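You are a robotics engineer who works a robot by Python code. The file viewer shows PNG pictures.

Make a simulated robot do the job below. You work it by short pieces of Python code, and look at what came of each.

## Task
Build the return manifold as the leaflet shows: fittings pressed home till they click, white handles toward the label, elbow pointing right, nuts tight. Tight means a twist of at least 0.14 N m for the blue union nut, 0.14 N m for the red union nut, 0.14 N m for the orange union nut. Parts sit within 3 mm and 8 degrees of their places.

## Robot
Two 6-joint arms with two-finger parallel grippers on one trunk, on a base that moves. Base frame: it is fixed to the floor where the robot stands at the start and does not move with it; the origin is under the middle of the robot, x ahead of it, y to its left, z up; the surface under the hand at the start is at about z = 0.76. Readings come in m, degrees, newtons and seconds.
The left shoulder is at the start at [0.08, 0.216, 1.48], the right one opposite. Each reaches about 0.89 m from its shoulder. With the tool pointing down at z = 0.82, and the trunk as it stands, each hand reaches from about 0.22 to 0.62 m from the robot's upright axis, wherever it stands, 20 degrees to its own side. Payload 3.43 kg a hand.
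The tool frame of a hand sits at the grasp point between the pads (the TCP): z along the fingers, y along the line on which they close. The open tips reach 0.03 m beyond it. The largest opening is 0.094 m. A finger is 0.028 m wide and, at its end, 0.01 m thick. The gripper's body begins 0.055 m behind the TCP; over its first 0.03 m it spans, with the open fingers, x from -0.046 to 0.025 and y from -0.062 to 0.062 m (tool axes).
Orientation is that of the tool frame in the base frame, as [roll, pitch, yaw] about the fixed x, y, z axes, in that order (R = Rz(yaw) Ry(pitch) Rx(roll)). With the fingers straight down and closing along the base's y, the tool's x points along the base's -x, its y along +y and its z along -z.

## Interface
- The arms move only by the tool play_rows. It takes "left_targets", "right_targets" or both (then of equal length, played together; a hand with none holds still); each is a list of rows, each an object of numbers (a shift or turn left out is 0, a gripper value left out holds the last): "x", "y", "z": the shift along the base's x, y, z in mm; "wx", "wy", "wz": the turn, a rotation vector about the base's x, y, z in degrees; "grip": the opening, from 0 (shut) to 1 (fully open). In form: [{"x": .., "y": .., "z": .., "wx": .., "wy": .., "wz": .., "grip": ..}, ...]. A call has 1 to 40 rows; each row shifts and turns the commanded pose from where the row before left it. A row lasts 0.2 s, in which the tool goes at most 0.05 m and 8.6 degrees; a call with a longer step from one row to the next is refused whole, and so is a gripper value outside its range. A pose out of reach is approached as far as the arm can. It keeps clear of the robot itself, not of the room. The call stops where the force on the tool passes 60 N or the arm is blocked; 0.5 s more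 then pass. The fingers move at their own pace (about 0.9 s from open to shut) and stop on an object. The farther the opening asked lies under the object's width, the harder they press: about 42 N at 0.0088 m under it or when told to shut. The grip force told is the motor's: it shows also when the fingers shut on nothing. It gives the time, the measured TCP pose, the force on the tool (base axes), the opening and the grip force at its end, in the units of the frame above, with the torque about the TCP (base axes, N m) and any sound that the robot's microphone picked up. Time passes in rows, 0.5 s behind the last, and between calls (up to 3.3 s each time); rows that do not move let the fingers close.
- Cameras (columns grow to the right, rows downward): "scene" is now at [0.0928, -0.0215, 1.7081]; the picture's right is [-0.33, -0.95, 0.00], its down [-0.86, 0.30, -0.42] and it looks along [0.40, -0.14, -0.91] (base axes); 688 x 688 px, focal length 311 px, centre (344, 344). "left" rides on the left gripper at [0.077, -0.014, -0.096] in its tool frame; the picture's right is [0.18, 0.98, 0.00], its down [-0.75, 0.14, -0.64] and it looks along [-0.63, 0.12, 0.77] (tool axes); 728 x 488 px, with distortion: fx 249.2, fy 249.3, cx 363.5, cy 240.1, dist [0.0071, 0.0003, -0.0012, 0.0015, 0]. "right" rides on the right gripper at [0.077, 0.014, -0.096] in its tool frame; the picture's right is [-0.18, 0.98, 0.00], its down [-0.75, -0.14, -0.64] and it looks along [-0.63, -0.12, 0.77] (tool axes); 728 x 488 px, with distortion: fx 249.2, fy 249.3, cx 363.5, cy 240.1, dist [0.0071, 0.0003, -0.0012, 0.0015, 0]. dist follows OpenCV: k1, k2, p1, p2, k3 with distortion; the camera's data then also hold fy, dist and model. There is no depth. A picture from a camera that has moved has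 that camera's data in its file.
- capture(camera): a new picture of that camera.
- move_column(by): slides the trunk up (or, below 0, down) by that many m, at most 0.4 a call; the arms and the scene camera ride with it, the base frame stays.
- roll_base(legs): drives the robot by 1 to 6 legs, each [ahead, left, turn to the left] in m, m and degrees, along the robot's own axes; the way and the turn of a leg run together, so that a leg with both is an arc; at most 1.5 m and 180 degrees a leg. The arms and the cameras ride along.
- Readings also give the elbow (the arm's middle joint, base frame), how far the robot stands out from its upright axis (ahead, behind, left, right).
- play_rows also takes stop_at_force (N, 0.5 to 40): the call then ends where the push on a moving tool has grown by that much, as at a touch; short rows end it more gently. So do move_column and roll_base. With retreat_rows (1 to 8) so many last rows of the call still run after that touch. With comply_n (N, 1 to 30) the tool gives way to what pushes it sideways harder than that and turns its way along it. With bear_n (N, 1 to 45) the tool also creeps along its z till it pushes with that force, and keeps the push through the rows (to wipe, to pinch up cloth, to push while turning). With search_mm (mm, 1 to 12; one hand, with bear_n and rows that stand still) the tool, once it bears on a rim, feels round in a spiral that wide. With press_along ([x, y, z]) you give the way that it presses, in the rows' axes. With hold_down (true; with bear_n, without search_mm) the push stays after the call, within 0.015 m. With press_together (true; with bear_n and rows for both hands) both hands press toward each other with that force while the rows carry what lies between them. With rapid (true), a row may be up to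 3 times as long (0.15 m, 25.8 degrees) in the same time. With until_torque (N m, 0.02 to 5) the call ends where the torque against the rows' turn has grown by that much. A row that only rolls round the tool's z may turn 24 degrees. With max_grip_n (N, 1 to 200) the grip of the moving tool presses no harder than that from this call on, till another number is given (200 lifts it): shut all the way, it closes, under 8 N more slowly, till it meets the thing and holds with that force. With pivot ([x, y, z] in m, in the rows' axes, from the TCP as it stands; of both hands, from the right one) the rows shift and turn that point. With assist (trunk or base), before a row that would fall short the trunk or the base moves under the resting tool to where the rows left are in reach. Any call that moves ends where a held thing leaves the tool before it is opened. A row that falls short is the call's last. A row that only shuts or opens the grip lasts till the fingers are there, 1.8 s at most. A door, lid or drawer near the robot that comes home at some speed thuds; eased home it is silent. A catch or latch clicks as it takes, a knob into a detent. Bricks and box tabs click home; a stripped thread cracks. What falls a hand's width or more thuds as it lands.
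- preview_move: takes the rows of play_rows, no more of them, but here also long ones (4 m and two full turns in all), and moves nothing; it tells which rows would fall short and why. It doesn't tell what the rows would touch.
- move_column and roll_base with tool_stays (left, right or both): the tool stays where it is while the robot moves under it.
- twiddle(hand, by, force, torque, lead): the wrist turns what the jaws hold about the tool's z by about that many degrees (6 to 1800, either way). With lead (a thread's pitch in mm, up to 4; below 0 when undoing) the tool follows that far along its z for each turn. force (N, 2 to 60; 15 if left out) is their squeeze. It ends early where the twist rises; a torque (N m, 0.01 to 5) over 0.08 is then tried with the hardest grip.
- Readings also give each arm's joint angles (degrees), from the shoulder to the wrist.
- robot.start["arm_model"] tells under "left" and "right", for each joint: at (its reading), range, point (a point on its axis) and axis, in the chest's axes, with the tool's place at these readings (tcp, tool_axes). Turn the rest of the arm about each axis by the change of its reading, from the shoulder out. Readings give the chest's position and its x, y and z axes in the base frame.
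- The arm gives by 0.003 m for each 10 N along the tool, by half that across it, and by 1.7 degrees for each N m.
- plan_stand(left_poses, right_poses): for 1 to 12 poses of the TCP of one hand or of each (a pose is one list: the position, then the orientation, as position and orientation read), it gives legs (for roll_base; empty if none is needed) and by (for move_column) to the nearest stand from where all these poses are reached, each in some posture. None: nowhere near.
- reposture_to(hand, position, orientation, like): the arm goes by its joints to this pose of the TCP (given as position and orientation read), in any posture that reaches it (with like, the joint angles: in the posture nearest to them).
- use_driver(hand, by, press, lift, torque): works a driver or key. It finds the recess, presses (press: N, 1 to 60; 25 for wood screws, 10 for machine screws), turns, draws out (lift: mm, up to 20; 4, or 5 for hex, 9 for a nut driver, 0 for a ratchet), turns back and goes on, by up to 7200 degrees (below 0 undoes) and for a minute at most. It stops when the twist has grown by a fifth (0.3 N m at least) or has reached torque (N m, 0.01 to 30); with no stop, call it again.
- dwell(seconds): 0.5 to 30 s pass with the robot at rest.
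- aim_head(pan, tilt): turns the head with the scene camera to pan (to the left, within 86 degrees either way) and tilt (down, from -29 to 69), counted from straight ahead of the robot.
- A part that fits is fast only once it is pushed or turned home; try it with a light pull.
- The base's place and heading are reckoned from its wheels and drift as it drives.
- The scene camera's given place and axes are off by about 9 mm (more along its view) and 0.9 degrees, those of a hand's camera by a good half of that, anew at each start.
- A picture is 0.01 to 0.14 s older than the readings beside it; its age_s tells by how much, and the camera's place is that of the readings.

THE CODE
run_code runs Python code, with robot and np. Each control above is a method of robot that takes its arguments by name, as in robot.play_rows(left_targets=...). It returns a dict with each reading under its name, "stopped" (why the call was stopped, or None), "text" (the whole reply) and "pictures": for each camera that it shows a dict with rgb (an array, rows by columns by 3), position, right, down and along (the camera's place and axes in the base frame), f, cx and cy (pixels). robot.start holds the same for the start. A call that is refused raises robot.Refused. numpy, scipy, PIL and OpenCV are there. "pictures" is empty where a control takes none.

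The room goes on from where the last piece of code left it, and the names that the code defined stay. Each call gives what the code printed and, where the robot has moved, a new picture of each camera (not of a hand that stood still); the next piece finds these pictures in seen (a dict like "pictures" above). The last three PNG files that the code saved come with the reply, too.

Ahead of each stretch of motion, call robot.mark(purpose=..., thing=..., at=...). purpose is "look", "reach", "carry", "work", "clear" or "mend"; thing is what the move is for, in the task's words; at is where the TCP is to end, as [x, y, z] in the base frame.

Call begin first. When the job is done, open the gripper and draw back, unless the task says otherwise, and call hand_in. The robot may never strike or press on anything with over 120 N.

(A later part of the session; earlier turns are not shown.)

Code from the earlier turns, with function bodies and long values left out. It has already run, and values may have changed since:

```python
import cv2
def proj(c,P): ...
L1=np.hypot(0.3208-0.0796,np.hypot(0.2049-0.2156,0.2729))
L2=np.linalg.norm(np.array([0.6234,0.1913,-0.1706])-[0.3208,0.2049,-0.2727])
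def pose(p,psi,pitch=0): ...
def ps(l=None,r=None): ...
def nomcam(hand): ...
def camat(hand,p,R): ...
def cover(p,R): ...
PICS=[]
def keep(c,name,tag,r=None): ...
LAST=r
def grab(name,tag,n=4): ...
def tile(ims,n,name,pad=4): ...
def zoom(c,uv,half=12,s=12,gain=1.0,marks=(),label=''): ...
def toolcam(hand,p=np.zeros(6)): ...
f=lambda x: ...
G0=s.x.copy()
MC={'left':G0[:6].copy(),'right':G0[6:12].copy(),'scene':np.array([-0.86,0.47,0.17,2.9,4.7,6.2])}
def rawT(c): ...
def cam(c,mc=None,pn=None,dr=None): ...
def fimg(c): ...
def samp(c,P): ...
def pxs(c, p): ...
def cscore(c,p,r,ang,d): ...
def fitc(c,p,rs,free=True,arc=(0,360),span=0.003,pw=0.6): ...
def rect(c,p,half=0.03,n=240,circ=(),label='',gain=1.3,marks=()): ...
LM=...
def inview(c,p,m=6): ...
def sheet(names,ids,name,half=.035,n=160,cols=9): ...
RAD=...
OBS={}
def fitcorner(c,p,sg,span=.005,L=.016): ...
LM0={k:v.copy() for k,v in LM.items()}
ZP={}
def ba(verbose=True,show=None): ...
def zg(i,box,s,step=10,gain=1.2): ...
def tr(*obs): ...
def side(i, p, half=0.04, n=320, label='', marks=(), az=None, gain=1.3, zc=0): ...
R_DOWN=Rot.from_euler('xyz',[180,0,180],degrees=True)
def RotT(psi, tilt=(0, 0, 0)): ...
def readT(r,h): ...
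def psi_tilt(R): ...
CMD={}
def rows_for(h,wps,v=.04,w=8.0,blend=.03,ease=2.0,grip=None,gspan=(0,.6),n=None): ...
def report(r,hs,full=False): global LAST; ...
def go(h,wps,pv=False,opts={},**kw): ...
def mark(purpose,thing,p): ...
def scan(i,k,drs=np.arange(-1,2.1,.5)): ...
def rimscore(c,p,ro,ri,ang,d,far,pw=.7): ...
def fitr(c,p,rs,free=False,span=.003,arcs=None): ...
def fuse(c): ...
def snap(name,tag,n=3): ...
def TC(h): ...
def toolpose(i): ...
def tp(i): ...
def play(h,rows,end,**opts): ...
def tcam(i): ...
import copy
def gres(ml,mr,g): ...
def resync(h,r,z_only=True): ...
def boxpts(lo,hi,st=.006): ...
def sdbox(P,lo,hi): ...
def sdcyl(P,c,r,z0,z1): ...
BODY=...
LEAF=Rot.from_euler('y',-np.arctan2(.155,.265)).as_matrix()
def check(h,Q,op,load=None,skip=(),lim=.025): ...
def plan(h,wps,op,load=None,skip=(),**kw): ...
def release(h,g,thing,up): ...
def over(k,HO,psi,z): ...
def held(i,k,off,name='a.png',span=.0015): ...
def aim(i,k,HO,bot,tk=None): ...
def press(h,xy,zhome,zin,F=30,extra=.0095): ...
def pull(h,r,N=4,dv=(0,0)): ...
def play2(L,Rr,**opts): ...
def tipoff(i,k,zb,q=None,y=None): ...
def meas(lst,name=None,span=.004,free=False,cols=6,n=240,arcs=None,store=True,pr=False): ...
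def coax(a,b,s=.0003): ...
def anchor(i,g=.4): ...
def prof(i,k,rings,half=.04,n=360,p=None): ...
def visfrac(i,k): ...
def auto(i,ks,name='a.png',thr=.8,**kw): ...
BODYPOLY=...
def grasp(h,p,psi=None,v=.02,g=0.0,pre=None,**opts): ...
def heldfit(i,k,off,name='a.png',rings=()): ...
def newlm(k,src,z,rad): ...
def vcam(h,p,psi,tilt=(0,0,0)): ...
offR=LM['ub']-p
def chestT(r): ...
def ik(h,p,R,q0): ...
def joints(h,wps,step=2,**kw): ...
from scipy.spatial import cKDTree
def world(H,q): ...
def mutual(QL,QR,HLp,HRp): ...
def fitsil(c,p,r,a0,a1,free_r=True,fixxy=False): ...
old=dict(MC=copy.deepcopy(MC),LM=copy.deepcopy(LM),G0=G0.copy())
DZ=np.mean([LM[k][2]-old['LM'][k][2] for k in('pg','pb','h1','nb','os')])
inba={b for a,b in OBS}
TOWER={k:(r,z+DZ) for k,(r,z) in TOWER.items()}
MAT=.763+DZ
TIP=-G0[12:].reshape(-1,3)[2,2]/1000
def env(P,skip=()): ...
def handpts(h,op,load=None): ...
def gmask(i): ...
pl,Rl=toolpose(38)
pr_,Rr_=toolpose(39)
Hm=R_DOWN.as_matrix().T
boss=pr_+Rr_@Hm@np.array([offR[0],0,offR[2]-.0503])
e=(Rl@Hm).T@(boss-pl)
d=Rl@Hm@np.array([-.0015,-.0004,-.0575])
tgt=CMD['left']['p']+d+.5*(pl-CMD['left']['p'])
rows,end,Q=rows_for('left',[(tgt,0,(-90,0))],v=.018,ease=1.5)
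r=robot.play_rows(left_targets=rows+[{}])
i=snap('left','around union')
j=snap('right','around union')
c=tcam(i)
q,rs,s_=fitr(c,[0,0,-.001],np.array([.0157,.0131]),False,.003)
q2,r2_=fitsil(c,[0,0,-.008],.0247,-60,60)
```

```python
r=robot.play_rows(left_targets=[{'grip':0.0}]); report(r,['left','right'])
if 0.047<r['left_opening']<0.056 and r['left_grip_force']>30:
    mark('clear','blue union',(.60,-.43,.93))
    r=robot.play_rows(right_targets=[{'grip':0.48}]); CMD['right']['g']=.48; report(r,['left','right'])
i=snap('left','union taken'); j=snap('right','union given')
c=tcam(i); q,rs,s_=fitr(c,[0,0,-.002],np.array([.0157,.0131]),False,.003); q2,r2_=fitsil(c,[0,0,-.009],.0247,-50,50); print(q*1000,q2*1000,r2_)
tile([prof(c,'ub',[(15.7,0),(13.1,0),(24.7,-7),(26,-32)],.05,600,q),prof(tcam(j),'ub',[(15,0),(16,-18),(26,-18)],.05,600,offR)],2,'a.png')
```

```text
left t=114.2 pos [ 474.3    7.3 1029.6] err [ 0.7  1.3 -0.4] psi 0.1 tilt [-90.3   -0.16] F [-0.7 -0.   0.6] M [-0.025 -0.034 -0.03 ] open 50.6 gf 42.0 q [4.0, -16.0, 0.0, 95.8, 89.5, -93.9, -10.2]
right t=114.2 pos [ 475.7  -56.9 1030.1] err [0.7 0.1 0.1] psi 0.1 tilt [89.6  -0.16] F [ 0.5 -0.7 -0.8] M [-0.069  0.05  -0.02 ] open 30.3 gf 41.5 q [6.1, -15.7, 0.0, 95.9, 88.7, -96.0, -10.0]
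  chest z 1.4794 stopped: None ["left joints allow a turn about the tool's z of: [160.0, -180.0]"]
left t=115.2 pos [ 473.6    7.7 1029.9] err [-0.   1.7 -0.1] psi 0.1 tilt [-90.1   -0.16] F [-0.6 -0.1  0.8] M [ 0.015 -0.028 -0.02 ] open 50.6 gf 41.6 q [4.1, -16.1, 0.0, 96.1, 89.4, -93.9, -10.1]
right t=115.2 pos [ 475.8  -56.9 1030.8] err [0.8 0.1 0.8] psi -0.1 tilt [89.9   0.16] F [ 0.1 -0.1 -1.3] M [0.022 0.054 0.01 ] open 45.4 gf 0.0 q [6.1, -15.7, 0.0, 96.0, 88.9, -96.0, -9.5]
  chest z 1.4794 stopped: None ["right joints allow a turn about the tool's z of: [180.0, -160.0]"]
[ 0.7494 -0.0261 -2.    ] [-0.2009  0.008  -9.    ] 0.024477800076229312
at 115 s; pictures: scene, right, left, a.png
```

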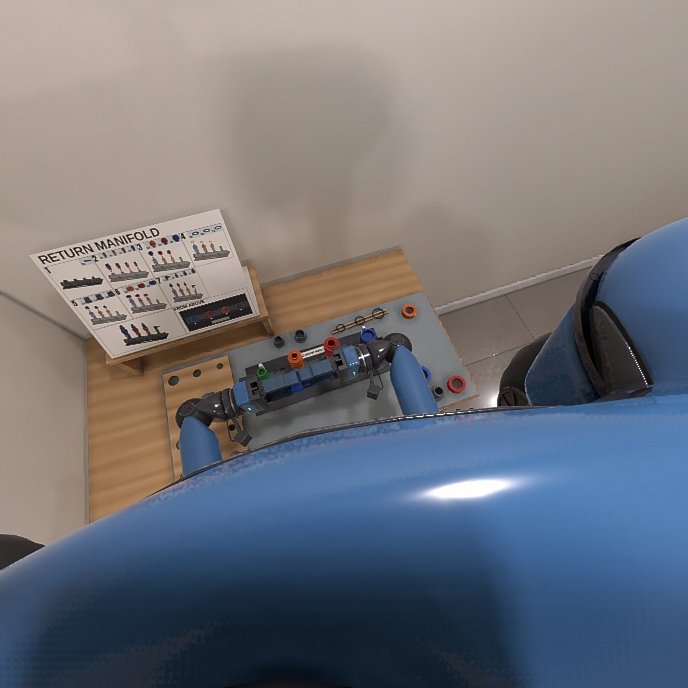

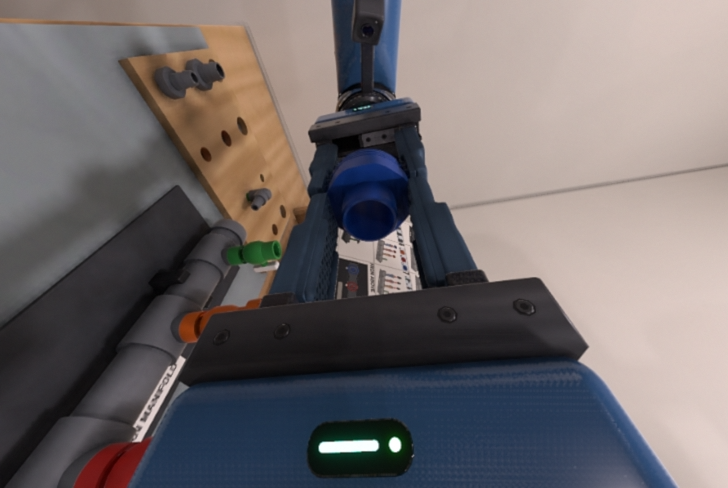

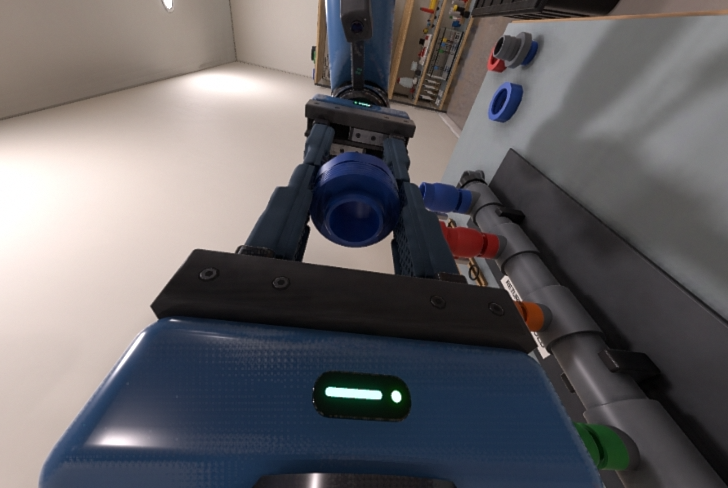

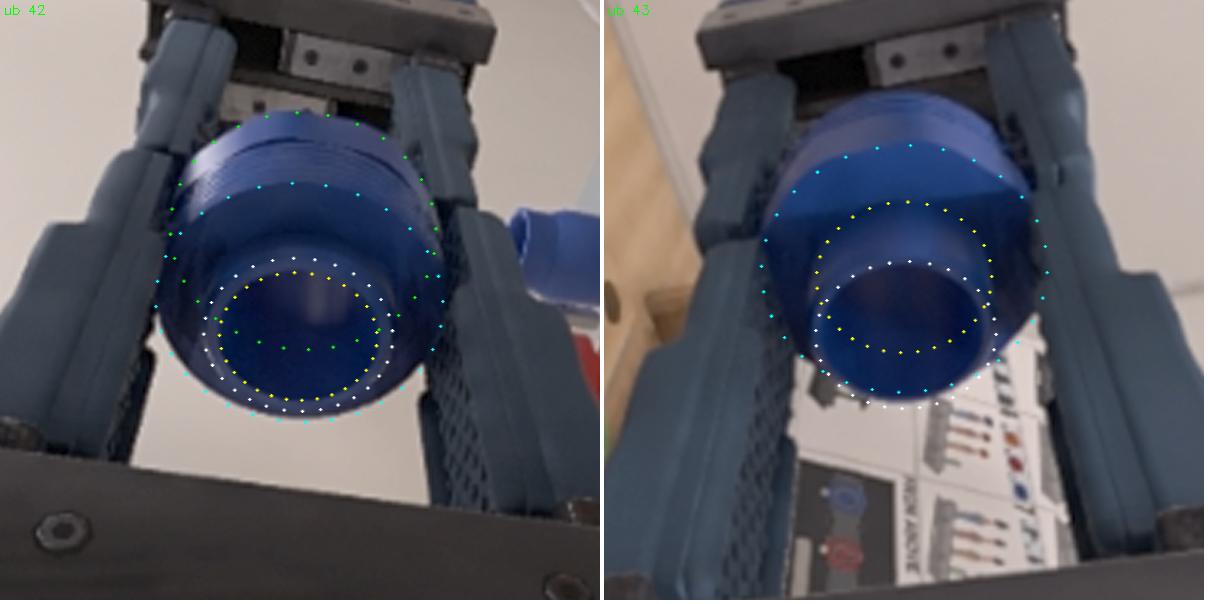

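```python
HO=np.array([.0004,.0001,-.0525]); off=np.array([.0004,0,-.0022]); ig=i
zh=LM['wb'][2]+.007-HO[2]; print(zh)
pR=CMD['right']['p'].copy(); pL=CMD['left']['p'].copy()
wR=[(pR+[0,-.055,-.003],0,(86,0)),((.50,-.30,.96),10,(15,0)),((.60,-.44,.95),60,(0,0)),((.66,-.43,.92),90,(0,0))]
wL=[((.485,.0,1.025),0,(-72,0)),((.505,-.13,1.0),0,(-15,0)),(over('wb',HO,0,zh+.025)+[-.02,.012,0],0,(0,0)),(over('wb',HO,0,zh),0,(0,0))]
kR=dict(blend=[.025,.08,.05]); kL=dict(blend=[.03,.06,.025],n=24)
joints('right',wR,**kR); Rr=plan('right',wR,.045,grip=.5,**kR)
joints('left',wL,**kL); Lp=plan('left',wL,.051,load=(.028,-.009,HO[2]),skip=('other hand',),**kL)
QR=rows_for('right',wR,**kR)[2]; QL=rows_for('left',wL,**kL)[2]; QL=np.vstack([QL[:1],QL[:1],QL])
print(mutual(QL,QR,handpts('left',.051,(.017,-.034,-.053)),handpts('right',.045)))
```

```text
0.9699794747241821
0 [  6. -16.  96.  89. -96. -10.] ; 2 [  15.  -15.   97.   85. -104.   -9.] ; 4 [  24.  -13.  103.   70. -112.  -11.] ; 6 [  26.  -12.  108.   55. -115.  -14.] ; 8 [  27.  -11.  111.   40. -115.  -20.] ; 10 [  26.   -9.  112.   25. -113.  -29.] ; 12 [  26.   -5.  110.   13. -110.  -43.] ; 14 [  27.    0.  104.    7. -107.  -61.] ; 16 [  28.    6.   96.    3. -104.  -78.] ; 18 [  27.   11.   88.    1. -100.  -94.] ; 20 [  25.   16.   79.   -0.  -95. -108.] ; 22 [  24.   18.   74.   -0.  -93. -114.] ; 
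22 rows: every row is in reach
clear: other hand 1@0
0 [  4. -16.  96.  89. -94. -10.] ; 2 [  3. -17.  99.  85. -93.  -7.] ; 4 [  1. -17. 105.  76. -90.  -2.] ; 6 [ -4. -16. 110.  67. -87.   5.] ; 8 [-12. -15. 113.  56. -84.  13.] ; 10 [-20. -13. 115.  45. -84.  23.] ; 12 [-28.  -9. 115.  34. -86.  32.] ; 14 [-35.  -4. 113.  24. -90.  39.] ; 16 [-41.   3. 107.  16. -95.  45.] ; 18 [ -47.   11.   98.    8. -100.   49.] ; 20 [ -50.   21.   83.    3. -101.   51.] ; 22 [-52.  31.  66.   0. -97.  52.] ; 24 [-52.  35.  57.   0. -91.  52.] ; 
24 rows: left hand would fall short: row 18, 19, 20, 21 (row 18: the arm would meet the other arm; short by 0.004 m and 1.0 degrees; the last pose is in reach with the trunk moved by -0.05 m; with assist the robot looks for a place from which the rows are in reach)
clear: other hand -53@11, pb 7@24, pr 20@18
[6, 5, 20, 47, 62, 77, 92, 108, 123, 139, 152, 167, 181, 187, 195, 203, 211, 213, 211, 202, 185, 163, 140, 116, 98, 90, 88]
at 115 s; pictures: scene
```

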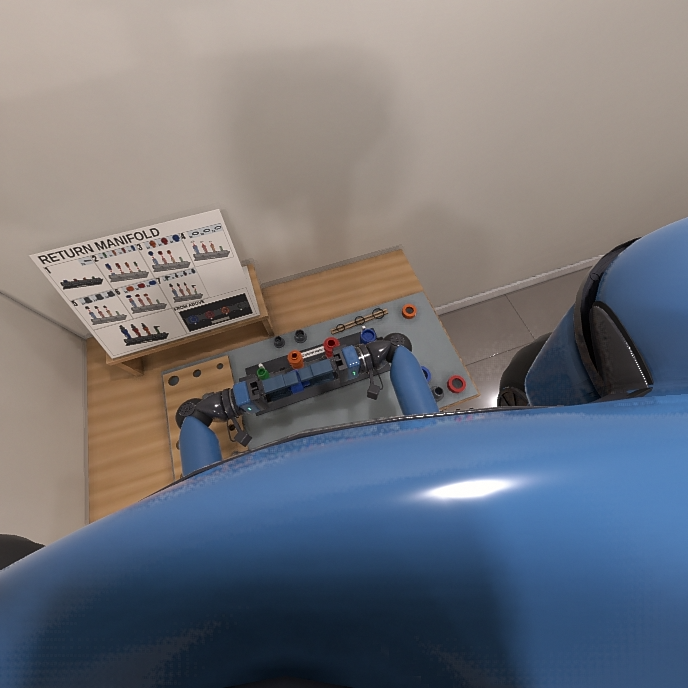

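```python
wR=[(pR+[0,-.055,-.003],0,(86,0)),((.50,-.30,.935),10,(15,0)),((.59,-.47,.93),60,(0,0)),((.645,-.47,.91),90,(0,0))]
Rr=plan('right',wR,.045,grip=.5,**kR); QR=rows_for('right',wR,**kR)[2]
Lp=([{},{}]+rows_for('left',wL,**kL)[0],Lp[1]); n=len(Lp[0])
print(robot.preview_move(left_targets=Lp[0],right_targets=Rr[0]+[{}]*(n-len(Rr[0])))['text'])
print(mutual(QL,QR,handpts('left',.051,(.017,-.034,-.053)),handpts('right',.045)))
```

```text
22 rows: every row is in reach
clear: other hand 1@0
every row is in reach
[6, 5, 20, 47, 63, 78, 95, 111, 128, 143, 158, 174, 184, 196, 209, 221, 233, 238, 238, 232, 221, 201, 179, 156, 138, 130, 128]
at 115 s; pictures: scene
```

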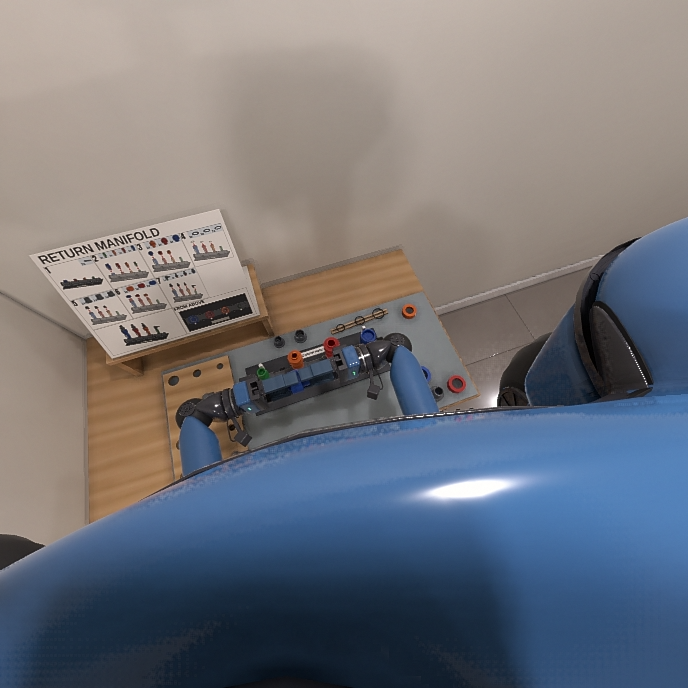

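```python
mark('carry','blue union',over('wb',HO,0,zh-.024))
r=play2(Lp,Rr)
i=snap('left','over blue valve'); tp(i); j=snap('right','waiting for rings'); tp(j)
auto(i,['ur2','uo2','no','tl','ts','tm','lFL','lNL','lFR','lNR','nb','ol'],thr=.85)
auto(j,['no','tl','os','om','ol','nb','lFR','lNR','tm','ts'],'b.png',thr=.85)
c=tcam(i); q,rs,s_=fitr(c,[0,0,-.002],np.array([.0157,.0131]),False,.003); q2,r2_=fitsil(c,[0,0,-.009],.0247,-50,50); print(q*1000,q2*1000,r2_)
tile([zg(n_,(300,130,420,260),5,gain=1.6) for n_ in(ig,i)],2,'c.png')
```

```text
left t=120.9 pos [ 580.3 -239.3  967.7] err [ 1.1  2.3 -2.3] psi -0.2 tilt [-0.2 -0.2] F [0.5 0.8 0.2] M [ 0.002 -0.01   0.03 ] open 50.6 gf 42.0 q [-51.3, 35.0, 0.0, 56.2, 0.0, -91.0, 51.3]
right t=120.9 pos [ 644.2 -470.4  909.7] err [-0.8 -0.4 -0.3] psi 89.9 tilt [0.1 0.1] F [ 1.3 -0.5 -0.4] M [-0.004 -0.041 -0.01 ] open 47.0 gf 0.1 q [29.6, 19.8, 0.0, 70.3, 0.0, -90.2, -119.5]
  chest z 1.4794 stopped: None ["left joints allow a turn about the tool's z of: [220.0, -120.0]", "right joints allow a turn about the tool's z of: [290.0, -50.0]"]
44 over blue valve tool [ 580.6 -239.4  968.3] psi -0.10 tilt [-0.15 -0.19] -cmd [ 1.5  2.2 -1.7] -read [ 0. -0. -0.]
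45 waiting for rings tool [ 643.9 -470.7  910.1] psi 89.83 tilt [0.11 0.05] -cmd [-1.1 -0.7  0.1] -read [ 0. -0. -0.]
ur2/44 [0.4 0.4]; uo2/44 [ 0.2 -0.1]; no/44 [0.2 1. ]; tl/44 [-0.1  1.3]; ts/44 [1.2 0.4]; lFL/44 [-1.7 -0.5]; lNL/44 [ 4.3 -3.4]; lNR/44 [0.5 0.4]
no/45 [-0.3  0.4]; nb/45 [ 0.  -0.1]
[ 0.3116  0.0291 -2.    ] [-0.1622 -0.0563 -9.    ] 0.02438051396558776
at 121 s; pictures: scene, right, left, a.png, b.png, c.png
```

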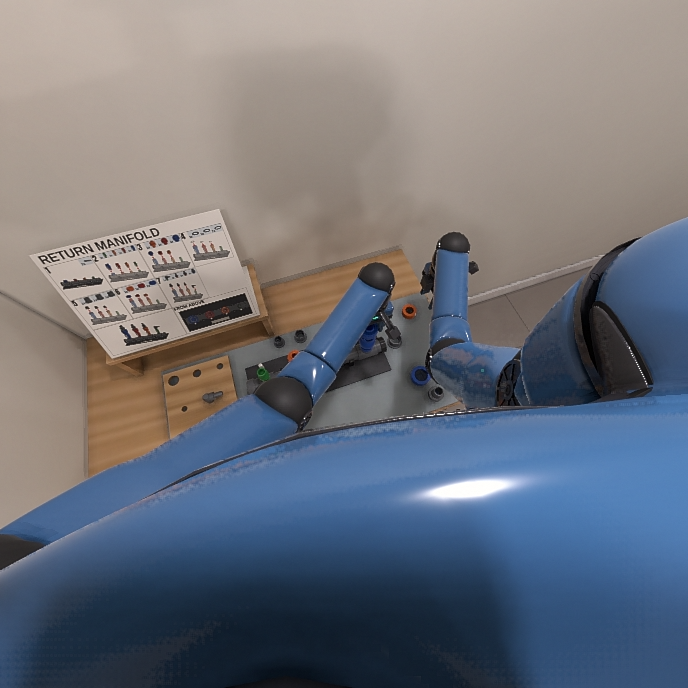

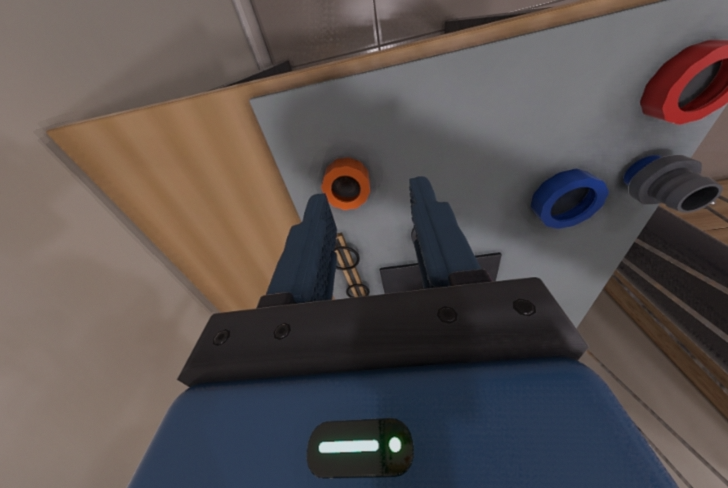

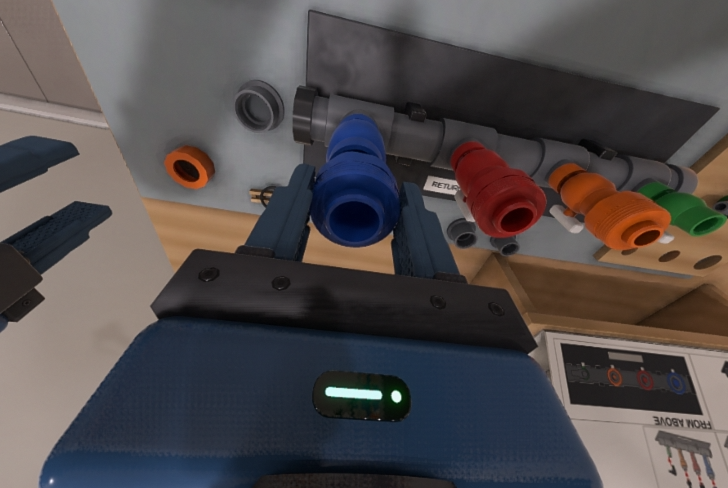

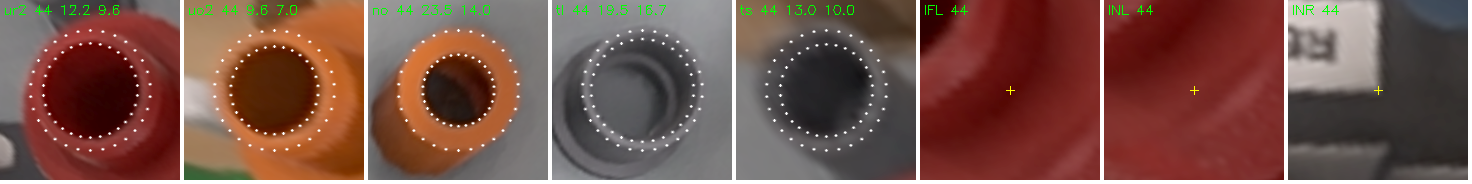

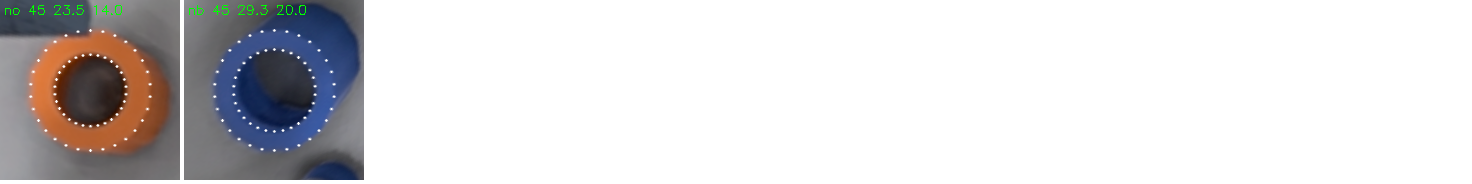

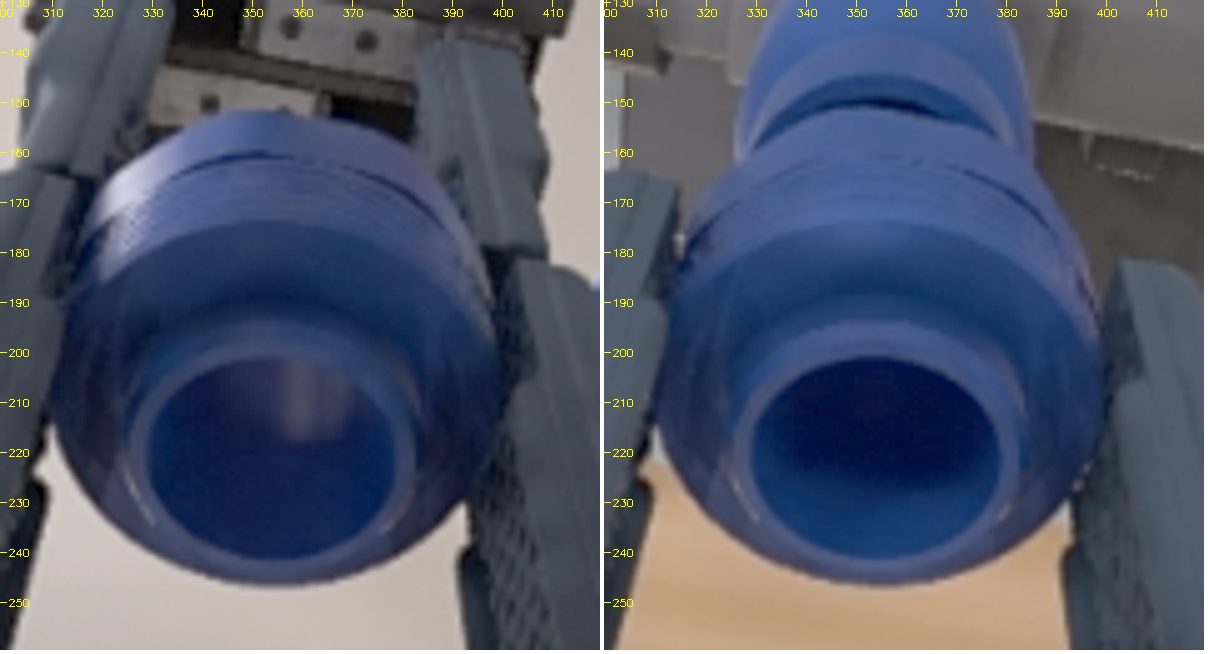

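```python
for k in('lFL','lNL','ts'): del OBS[i,k]
meas([(j,'bb'),(j,'nr')],None,span=.002,pr=True)
ba(show=['wb','ur2','uo2']); tp(i); anchor(i); tp(j); anchor(j)
HO[0]=.0002
p,d=aim(i,'wb',HO,HO[2]); xy=p[:2]+d[:2]; zhome=p[2]+d[2]-.0165
mark('work','blue union',np.r_[xy,zhome])
r=press('left',xy,zhome,p[2]+d[2]+.002,extra=.011)
if r.get('heard'): r2=pull('left',r,5)
```

```text
bb/45 [-0.3  0.2]; nr/45 [-0.1  0.3]
chi2 137 / 590 drift [ 2.2   1.87 -0.2 ]
left [-0.45  0.12 -0.19  4.51  6.02 -8.05] [0.04 0.03 0.03 0.13 0.36 0.39]
right [-0.06 -0.19 -0.09 -3.46 -0.51 -4.68] [0.06 0.04 0.03 0.16 0.36 0.39]
scene [-0.96  0.29  0.18  6.23  0.97 -4.37] [0.19 0.16 0.08 2.68 3.14 1.11]
wb [ 579.6 -241.4  910.5] [0.3 0.3 0.7] | ur2 [ 579.3 -131.2  938.2] [0.3 0.4 0.8]
uo2 [579.3 -26.2 933.1] [0.2 0.3 0.6]

bad [(2, 'cFL', [-0.9, -0.2])]
44 over blue valve tool [ 580.3 -239.9  968.7] psi -0.09 tilt [-0.18 -0.17] -cmd [ 1.1  1.7 -1.3] -read [-0.3 -0.5  0.4]
45 waiting for rings tool [ 644.2 -470.8  910.2] psi 89.81 tilt [0.1  0.05] -cmd [-0.8 -0.8  0.2] -read [ 0.2 -0.1  0.1]
tip to target [-1.1  -1.46 -5.76]
left t=122.8 pos [ 579.2 -241.8  946.7] err [-0.  -0.4 11.2] psi -0.1 tilt [ 0.1 -0.1] F [-3.6  6.9 27.6] M [ 0.357  0.239 -0.05 ] open 50.6 gf 41.5 q [-51.5, 36.8, 0.0, 48.8, -0.1, -85.8, 51.5]
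  chest z 1.4809 stopped: None ["left joints allow a turn about the tool's z of: [220.0, -120.0]", 'heard: snap']
left t=124.5 pos [ 579.2 -241.6  946.8] err [ 0.  -0.2 -2.3] psi -0.1 tilt [ 0. -0.] F [-0.8 -0.7 -3.5] M [ 0.003 -0.02   0.01 ] open 50.6 gf 41.7 q [-51.5, 35.6, 0.0, 51.4, 0.0, -87.0, 51.6]
  chest z 1.4797 stopped: None ["left joints allow a turn about the tool's z of: [220.0, -120.0]"]
at 125 s; pictures: scene, left
```

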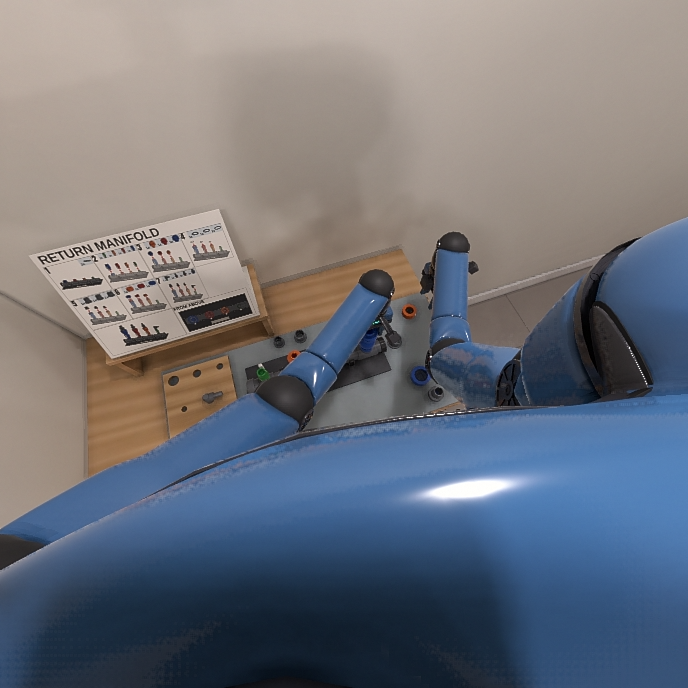

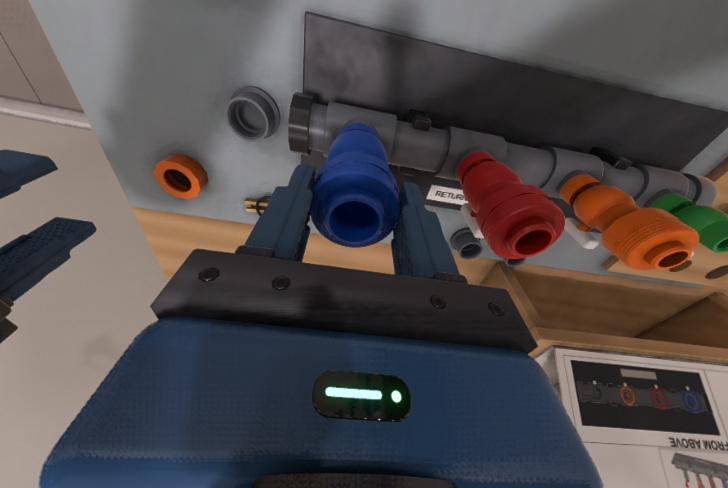

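```python
TOWER['pb']=(.028,.9447); LM['ub2'][2]=.9447; LM0['ub2']=LM['ub2'].copy(); RAD['ub2']=np.array([.0157,.0131])
def armpts(h,q):
    sh=np.array([.2337,-.0207+(.2156 if h=='left' else -.2156),LAST['chest position'][2]]); w=q[:3]-RotT(q[3],[q[4],q[5],0]).apply([0,0,.205])
    d=w-sh; r=np.hypot(*d[:2]); D=min(np.linalg.norm(d),L1+L2-1e-4); a=np.arctan2(d[2],r)-np.arccos((L1**2+D*D-L2**2)/(2*L1*D))
    e=sh+L1*np.r_[np.cos(a)*d[:2]/r,np.sin(a)]; return e+np.linspace(0,1,16)[:,None]*(w-e)
_check0=check
def check(h,Q,op,load=None,skip=(),lim=.025):
    _check0(h,Q,op,load,skip,lim); o='right' if h=='left' else 'left'; oc=CMD[o]; qo=np.r_[oc['p'],oc['psi'],oc['tilt'][:2]]
    O=cKDTree(world(handpts(o,.05),qo)); A=cKDTree(armpts(o,qo)); H=handpts(h,op)
    m=[(min(env(armpts(h,q)).items(),key=lambda x:x[1]),O.query(armpts(h,q))[0].min()-.05,A.query(world(H,q))[0].min()-.05,A.query(armpts(h,q))[0].min()-.1) for q in Q]
    e=min((x[0] for x in m),key=lambda x:x[1]); print('  forearm: %s %.0f, other arm %.0f'%(e[0],(e[1]-.05)*1000,min(min(x[1:]) for x in m)*1000))
p0=CMD['left']['p'].copy()
Lp=plan('left',[(p0+[0,0,.062],0),((.63,.17,1.02),-28)],.066,blend=.03)
release('left',.7,'blue union',(.63,.17,1.02)); Lp[1]['g']=.7
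keepL=CMD['left']; CMD['left']=Lp[1]
wR=[((.695,-.37,.89),92),(LM['os']+[0,-.02,.075],93.7),(LM['os']+[0,0,.047],93.7)]
Rr=plan('right',wR,.046,blend=[.04,.03],v=.035); CMD['left']=keepL
QL=rows_for('left',[(p0+[0,0,.062],0),((.63,.17,1.02),-28)],blend=.03)[2]; QR=rows_for('right',wR,blend=[.04,.03],v=.035)[2]
QR=np.vstack([QR[:1]]*5+[QR]); print(mutual(QL,QR,handpts('left',.066),handpts('right',.046)))
Rr=([{}]*5+Rr[0],Rr[1]); n=max(len(Lp[0]),len(Rr[0]))
print(robot.preview_move(left_targets=Lp[0]+[{}]*(n-len(Lp[0])),right_targets=Rr[0]+[{}]*(n-len(Rr[0])))['text'])
```

```text
14 rows: every row is in reach
clear: pb 5@1.5
  forearm: pb 159, other arm 32
left t=126.5 pos [ 578.2 -239.7  945.5] err [-1.   1.6 -3.6] psi -0.1 tilt [ 0. -0.] F [-0.6  0.4 -0.8] M [ 0.003 -0.02  -0.01 ] open 65.4 gf 0.0 q [-51.6, 35.6, 0.0, 51.0, -0.1, -86.6, 51.6]
  chest z 1.4802 stopped: None ["left joints allow a turn about the tool's z of: [220.0, -120.0]"]
11 rows: right hand would fall short: row 5, 6, 7, 8, 9, 10, 11 (row 5: the arm would meet the other arm; short by 0.006 m and 0.0 degrees; no clear posture reaches the last pose from here; it does with the base 0.071 m ahead and -0.071 to the left; it does with the tool turned by [-23.0, -19.0, 0.0] degrees about the base axes; with assist the robot looks for a place from which the rows are in reach)
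clear: pb 20@9.5, pr 24@11
  forearm: pb 67, other arm 252
[128, 128, 129, 154, 191, 227, 257, 272, 279, 287, 292, 298, 302, 298, 277, 258, 253]
every row is in reach
at 126 s; pictures: scene, left
```

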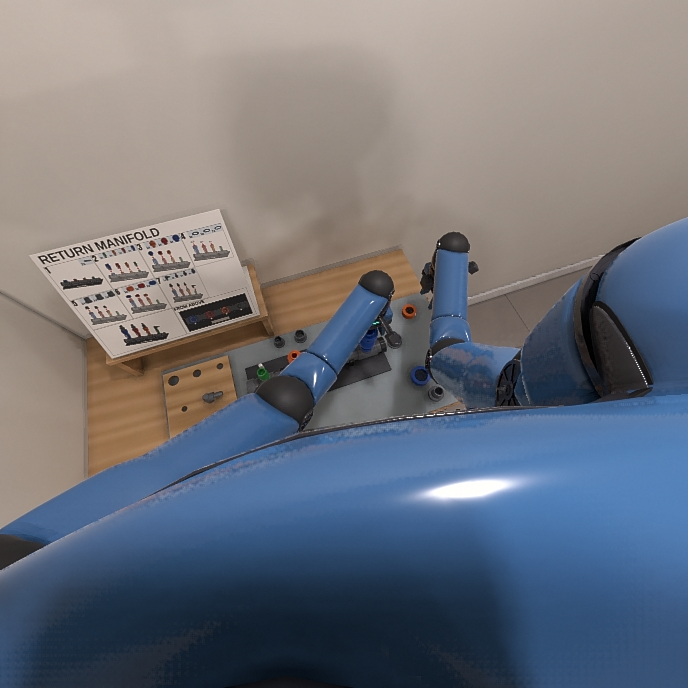

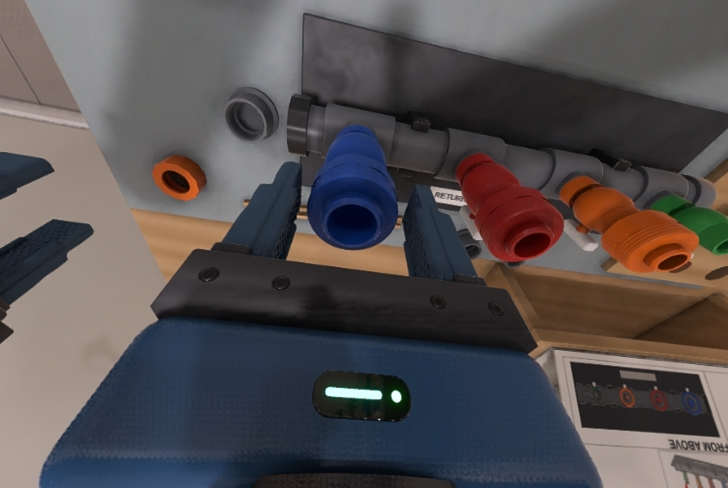

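```python
Lp=rows_for('left',[(p0+[0,0,.066],0),((.63,.17,1.02),-28)],blend=.028)[:2]
mark('reach','small O-ring',LM['os']+[0,0,.025])
r=play2(Lp,Rr)
i=snap('right','over small ring'); tp(i); j=snap('left','waiting'); tp(j)
auto(i,['os','om','ol','tm','ts','lFR','lNR','lFL'],thr=.85,free=True)
auto(j,['uo2','ur2','wg','h3','h4','yFR','lFL','lNL'],'b.png',thr=.75)
```

```text
left t=130.0 pos [ 629.9  170.3 1019.8] err [-0.1  0.3 -0.2] psi -28.0 tilt [0.05 0.31] F [ 0.5 -0.4  0.2] M [ 0.002 -0.01   0.04 ] open 65.4 gf 0.2 q [-3.6, 9.2, 0.0, 105.2, -0.1, -114.5, -24.4]
right t=130.0 pos [ 692.3 -194.5  824.5] err [ 0.3  1.6 -0.3] psi 93.4 tilt [-0.09 -0.11] F [-0.5  0.6 -1. ] M [-0.005 -0.031 -0.02 ] open 47.0 gf 0.0 q [-5.3, 21.7, 0.0, 51.5, -0.1, -73.0, -88.2]
  chest z 1.4802 stopped: None ["left joints allow a turn about the tool's z of: [140.0, -190.0]", "right joints allow a turn about the tool's z of: [260.0, -80.0]"]
46 over small ring tool [ 691.9 -194.7  824.7] psi 93.38 tilt [-0.06 -0.14] -cmd [-0.2  1.4 -0.1] -read [0. 0. 0.]
47 waiting tool [ 630.5  169.7 1020. ] psi -28.03 tilt [0.06 0.22] -cmd [ 0.5 -0.3 -0. ] -read [0. 0. 0.]
os/46 [ 0.6 -0.4]; om/46 [ 0.4 -0.7]
uo2/47 [ 0.3 -0.1]; wg/47 [ 0.2 -0.1]; h3/47 [-0.5 -0.4]; h4/47 [-0.4 -0.4]; yFR/47 [-0.6 -0.5]; lFL/47 [ 0.2 -0.1]; lNL/47 [ 0.1 -0.3]
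at 130 s; pictures: scene, right, left, a.png, b.png
```

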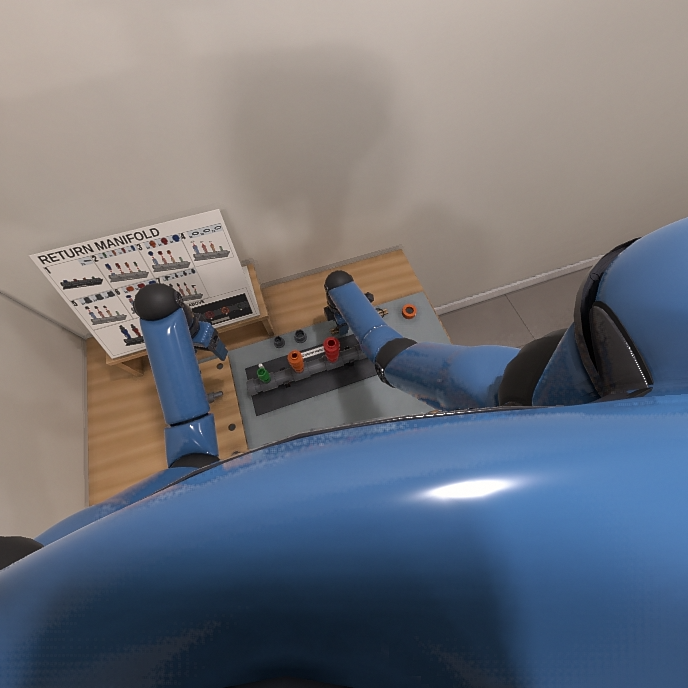

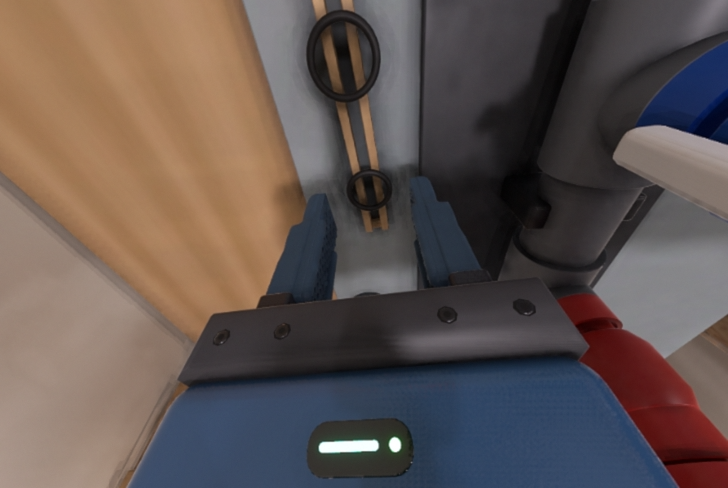

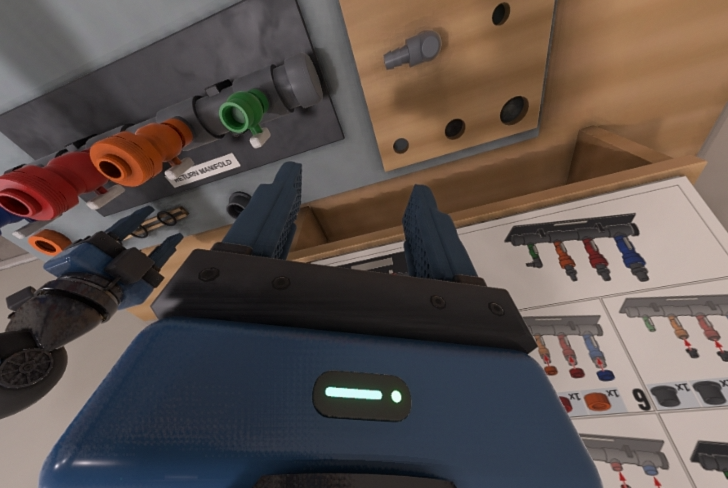

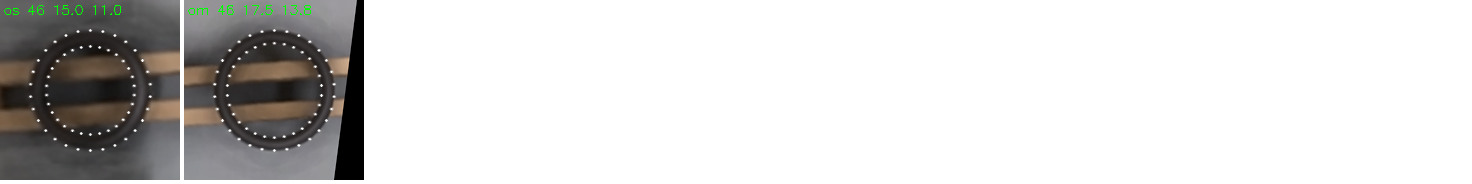

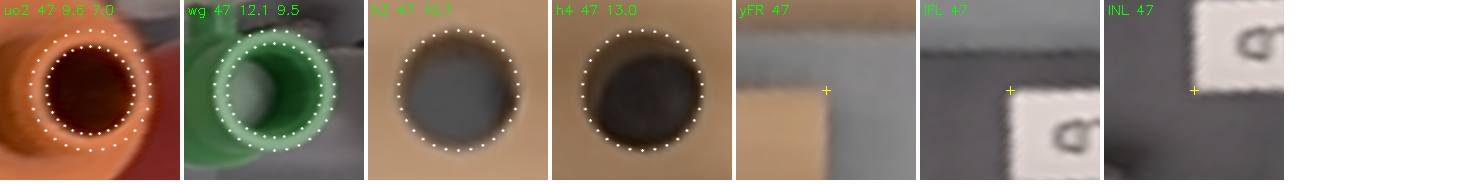

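```python
RAD['os']=np.array([.015,.0111]); RAD['om']=np.array([.0175,.0137]); RAD['ol']=np.array([.0211,.0173])
ba(show=['os','om','ol']); tp(i); anchor(i); anchor(j)
tg=LM['os']+[0,0,-TIP-.0033]
rows,end=plan('right',[(tg,93.9)],.046,v=.012,ease=1.5)
grasp('right',tg,psi=93.9,v=.012,max_grip_n=10)
i=snap('right','small ring gripped')
auto(i,['om'],'b.png',thr=.7); ba(False); p=tp(i); R=toolpose(i)[1]; off=(R@Hm).T@(LM['os']-p)
def heldring(i,k,off,name='a.png'):
    c=tcam(i); q,rs,s_=fitc(c,off,RAD[k],False,span=.002); print('held',k,'map',(np.array(off)*1000).round(2),'fit',(q*1000).round(2))
    if name: tile([rect(c,q,.03,480,[(q,r) for r in RAD[k]],k,gain=1.8),zg(i,(320,150,420,250),4.8,gain=1.8)],3,name)
    return q
q=heldring(i,'os',off)
```

```text
chi2 142 / 608 drift [ 2.2   1.83 -0.2 ]
left [-0.45  0.11 -0.18  4.5   6.04 -8.04] [0.04 0.03 0.03 0.13 0.36 0.39]
right [-0.06 -0.19 -0.09 -3.44 -0.51 -4.66] [0.06 0.04 0.03 0.16 0.36 0.39]
scene [-0.96  0.29  0.18  6.19  0.93 -4.38] [0.19 0.16 0.08 2.67 3.14 1.11]
os [ 692.2 -196.1  777.8] [0.3 0.3 0.6]
om [ 696.8 -266.1  777.8] [0.3 0.3 0.6] | ol [ 701.2 -336.1  777.7] [0.4 0.4 0.6]

bad [(2, 'cFL', [-0.9, -0.2]), (36, 'tl', [0.5, -0.8])]
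46 over small ring tool [ 691.6 -194.2  824.5] psi 93.39 tilt [-0.05 -0.13] -cmd [-0.5  1.9 -0.3] -read [-0.3  0.5 -0.2]
4 rows: every row is in reach
clear: table 7@4, pr 23@0, pb 24@2.5
  forearm: pb 53, other arm 251
right t=133.2 pos [ 693.3 -195.6  803.9] err [1.1 0.4 0.7] psi 94.0 tilt [ 0.11 -0.19] F [0.2 0.1 0. ] M [-0.033  0.015 -0.01 ] open 29.5 gf 9.8 q [-5.0, 24.3, 0.0, 43.1, 0.1, -67.2, -89.2]
  chest z 1.4802 stopped: None ["right joints allow a turn about the tool's z of: [260.0, -80.0]"]
om/48 [ 0.3 -0. ]
48 small ring gripped tool [ 692.3 -196.2  803.9] psi 93.96 tilt [ 0.13 -0.18] -cmd [ 0.  -0.1  0.7] -read [-0.3  0.  -0. ]
held os map [  0.06   0.09 -26.11] fit [ -0.04  -0.43 -26.11]
at 133 s; pictures: scene, right, b.png, a.png
```

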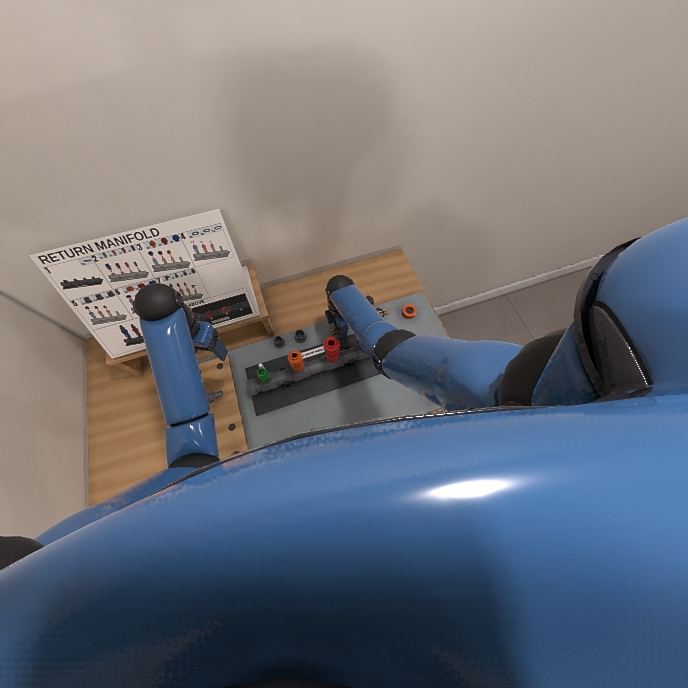

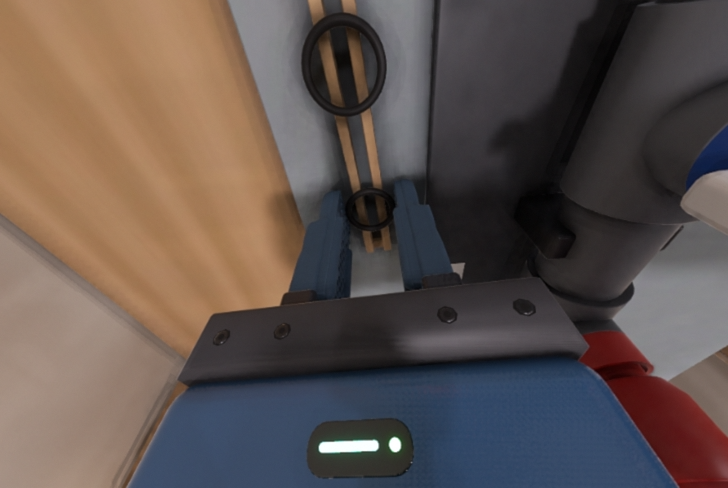

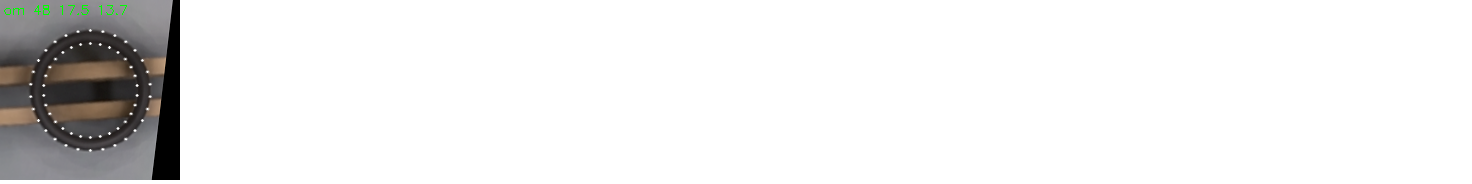

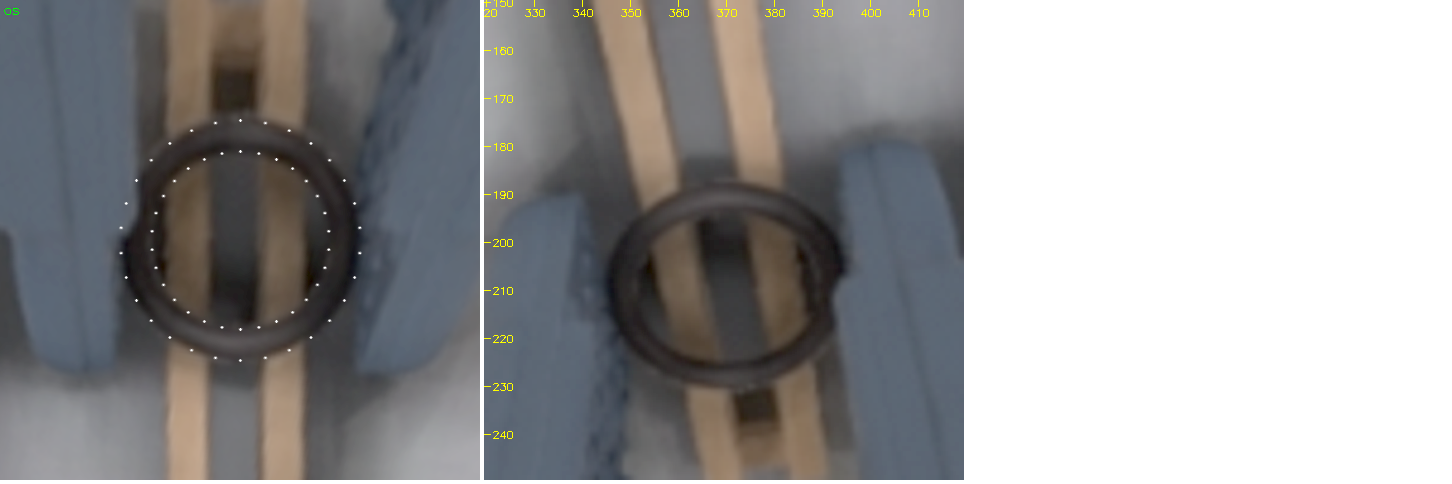

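```python
HO=np.array([(off[0]+q[0])/2,q[1],off[2]]); anchor(i); ig=i
p0=CMD['right']['p'].copy(); zh=LM['uo2'][2]+.009-TIP
wp=[(p0+[0,0,.04],93.9),((.675,-.11,.975),92),(over('uo2',HO,90,zh+.018)+[.012,-.008,0],90),(over('uo2',HO,90,zh),90)]
rows,end=plan('right',wp,.03,load=(.015,-.024,-.028),blend=[.025,.05,.015],v=.035)
mark('carry','small O-ring',over('uo2',HO,90,zh-.016))
play('right',rows,end)
i=snap('right','ring over orange'); tp(i); j=snap('left','ring over orange')
q=heldring(i,'os',off,'b.png')
auto(i,['ur2','wg','ts','tm','lFL','lNL','lFR','lNR','om','h5','h3','yFR'],thr=.85)
```

```text
12 rows: every row is in reach
clear: table 7@0, po 10@12, pr 23@2, pb 24@0
  forearm: pb 53, other arm 95
right t=136.1 pos [579.9 -26.6 969.2] err [ 1.  -0.4 -1.6] psi 90.1 tilt [-0.1 -0. ] F [ 0.1 -0.2  0.4] M [-0.003  0.02   0.   ] open 29.5 gf 9.3 q [-31.2, 8.4, 0.0, 96.9, -0.1, -105.2, -59.0]
  chest z 1.4802 stopped: None ["right joints allow a turn about the tool's z of: [230.0, -110.0]"]
49 ring over orange tool [579.5 -26.6 970. ] psi 90.05 tilt [-0.05 -0.09] -cmd [ 0.6 -0.4 -0.8] -read [0. 0. 0.]
held os map [  0.06   0.09 -26.11] fit [  0.18  -0.44 -26.11]
wg/49 [-1.3 -1.2]; ts/49 [ 0.  -1.2]; tm/49 [-0.4 -0.7]; lFL/49 [ 0.6 -0.9]; lNL/49 [ 0.3 -0.8]
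at 136 s; pictures: scene, right, b.png, a.png
```

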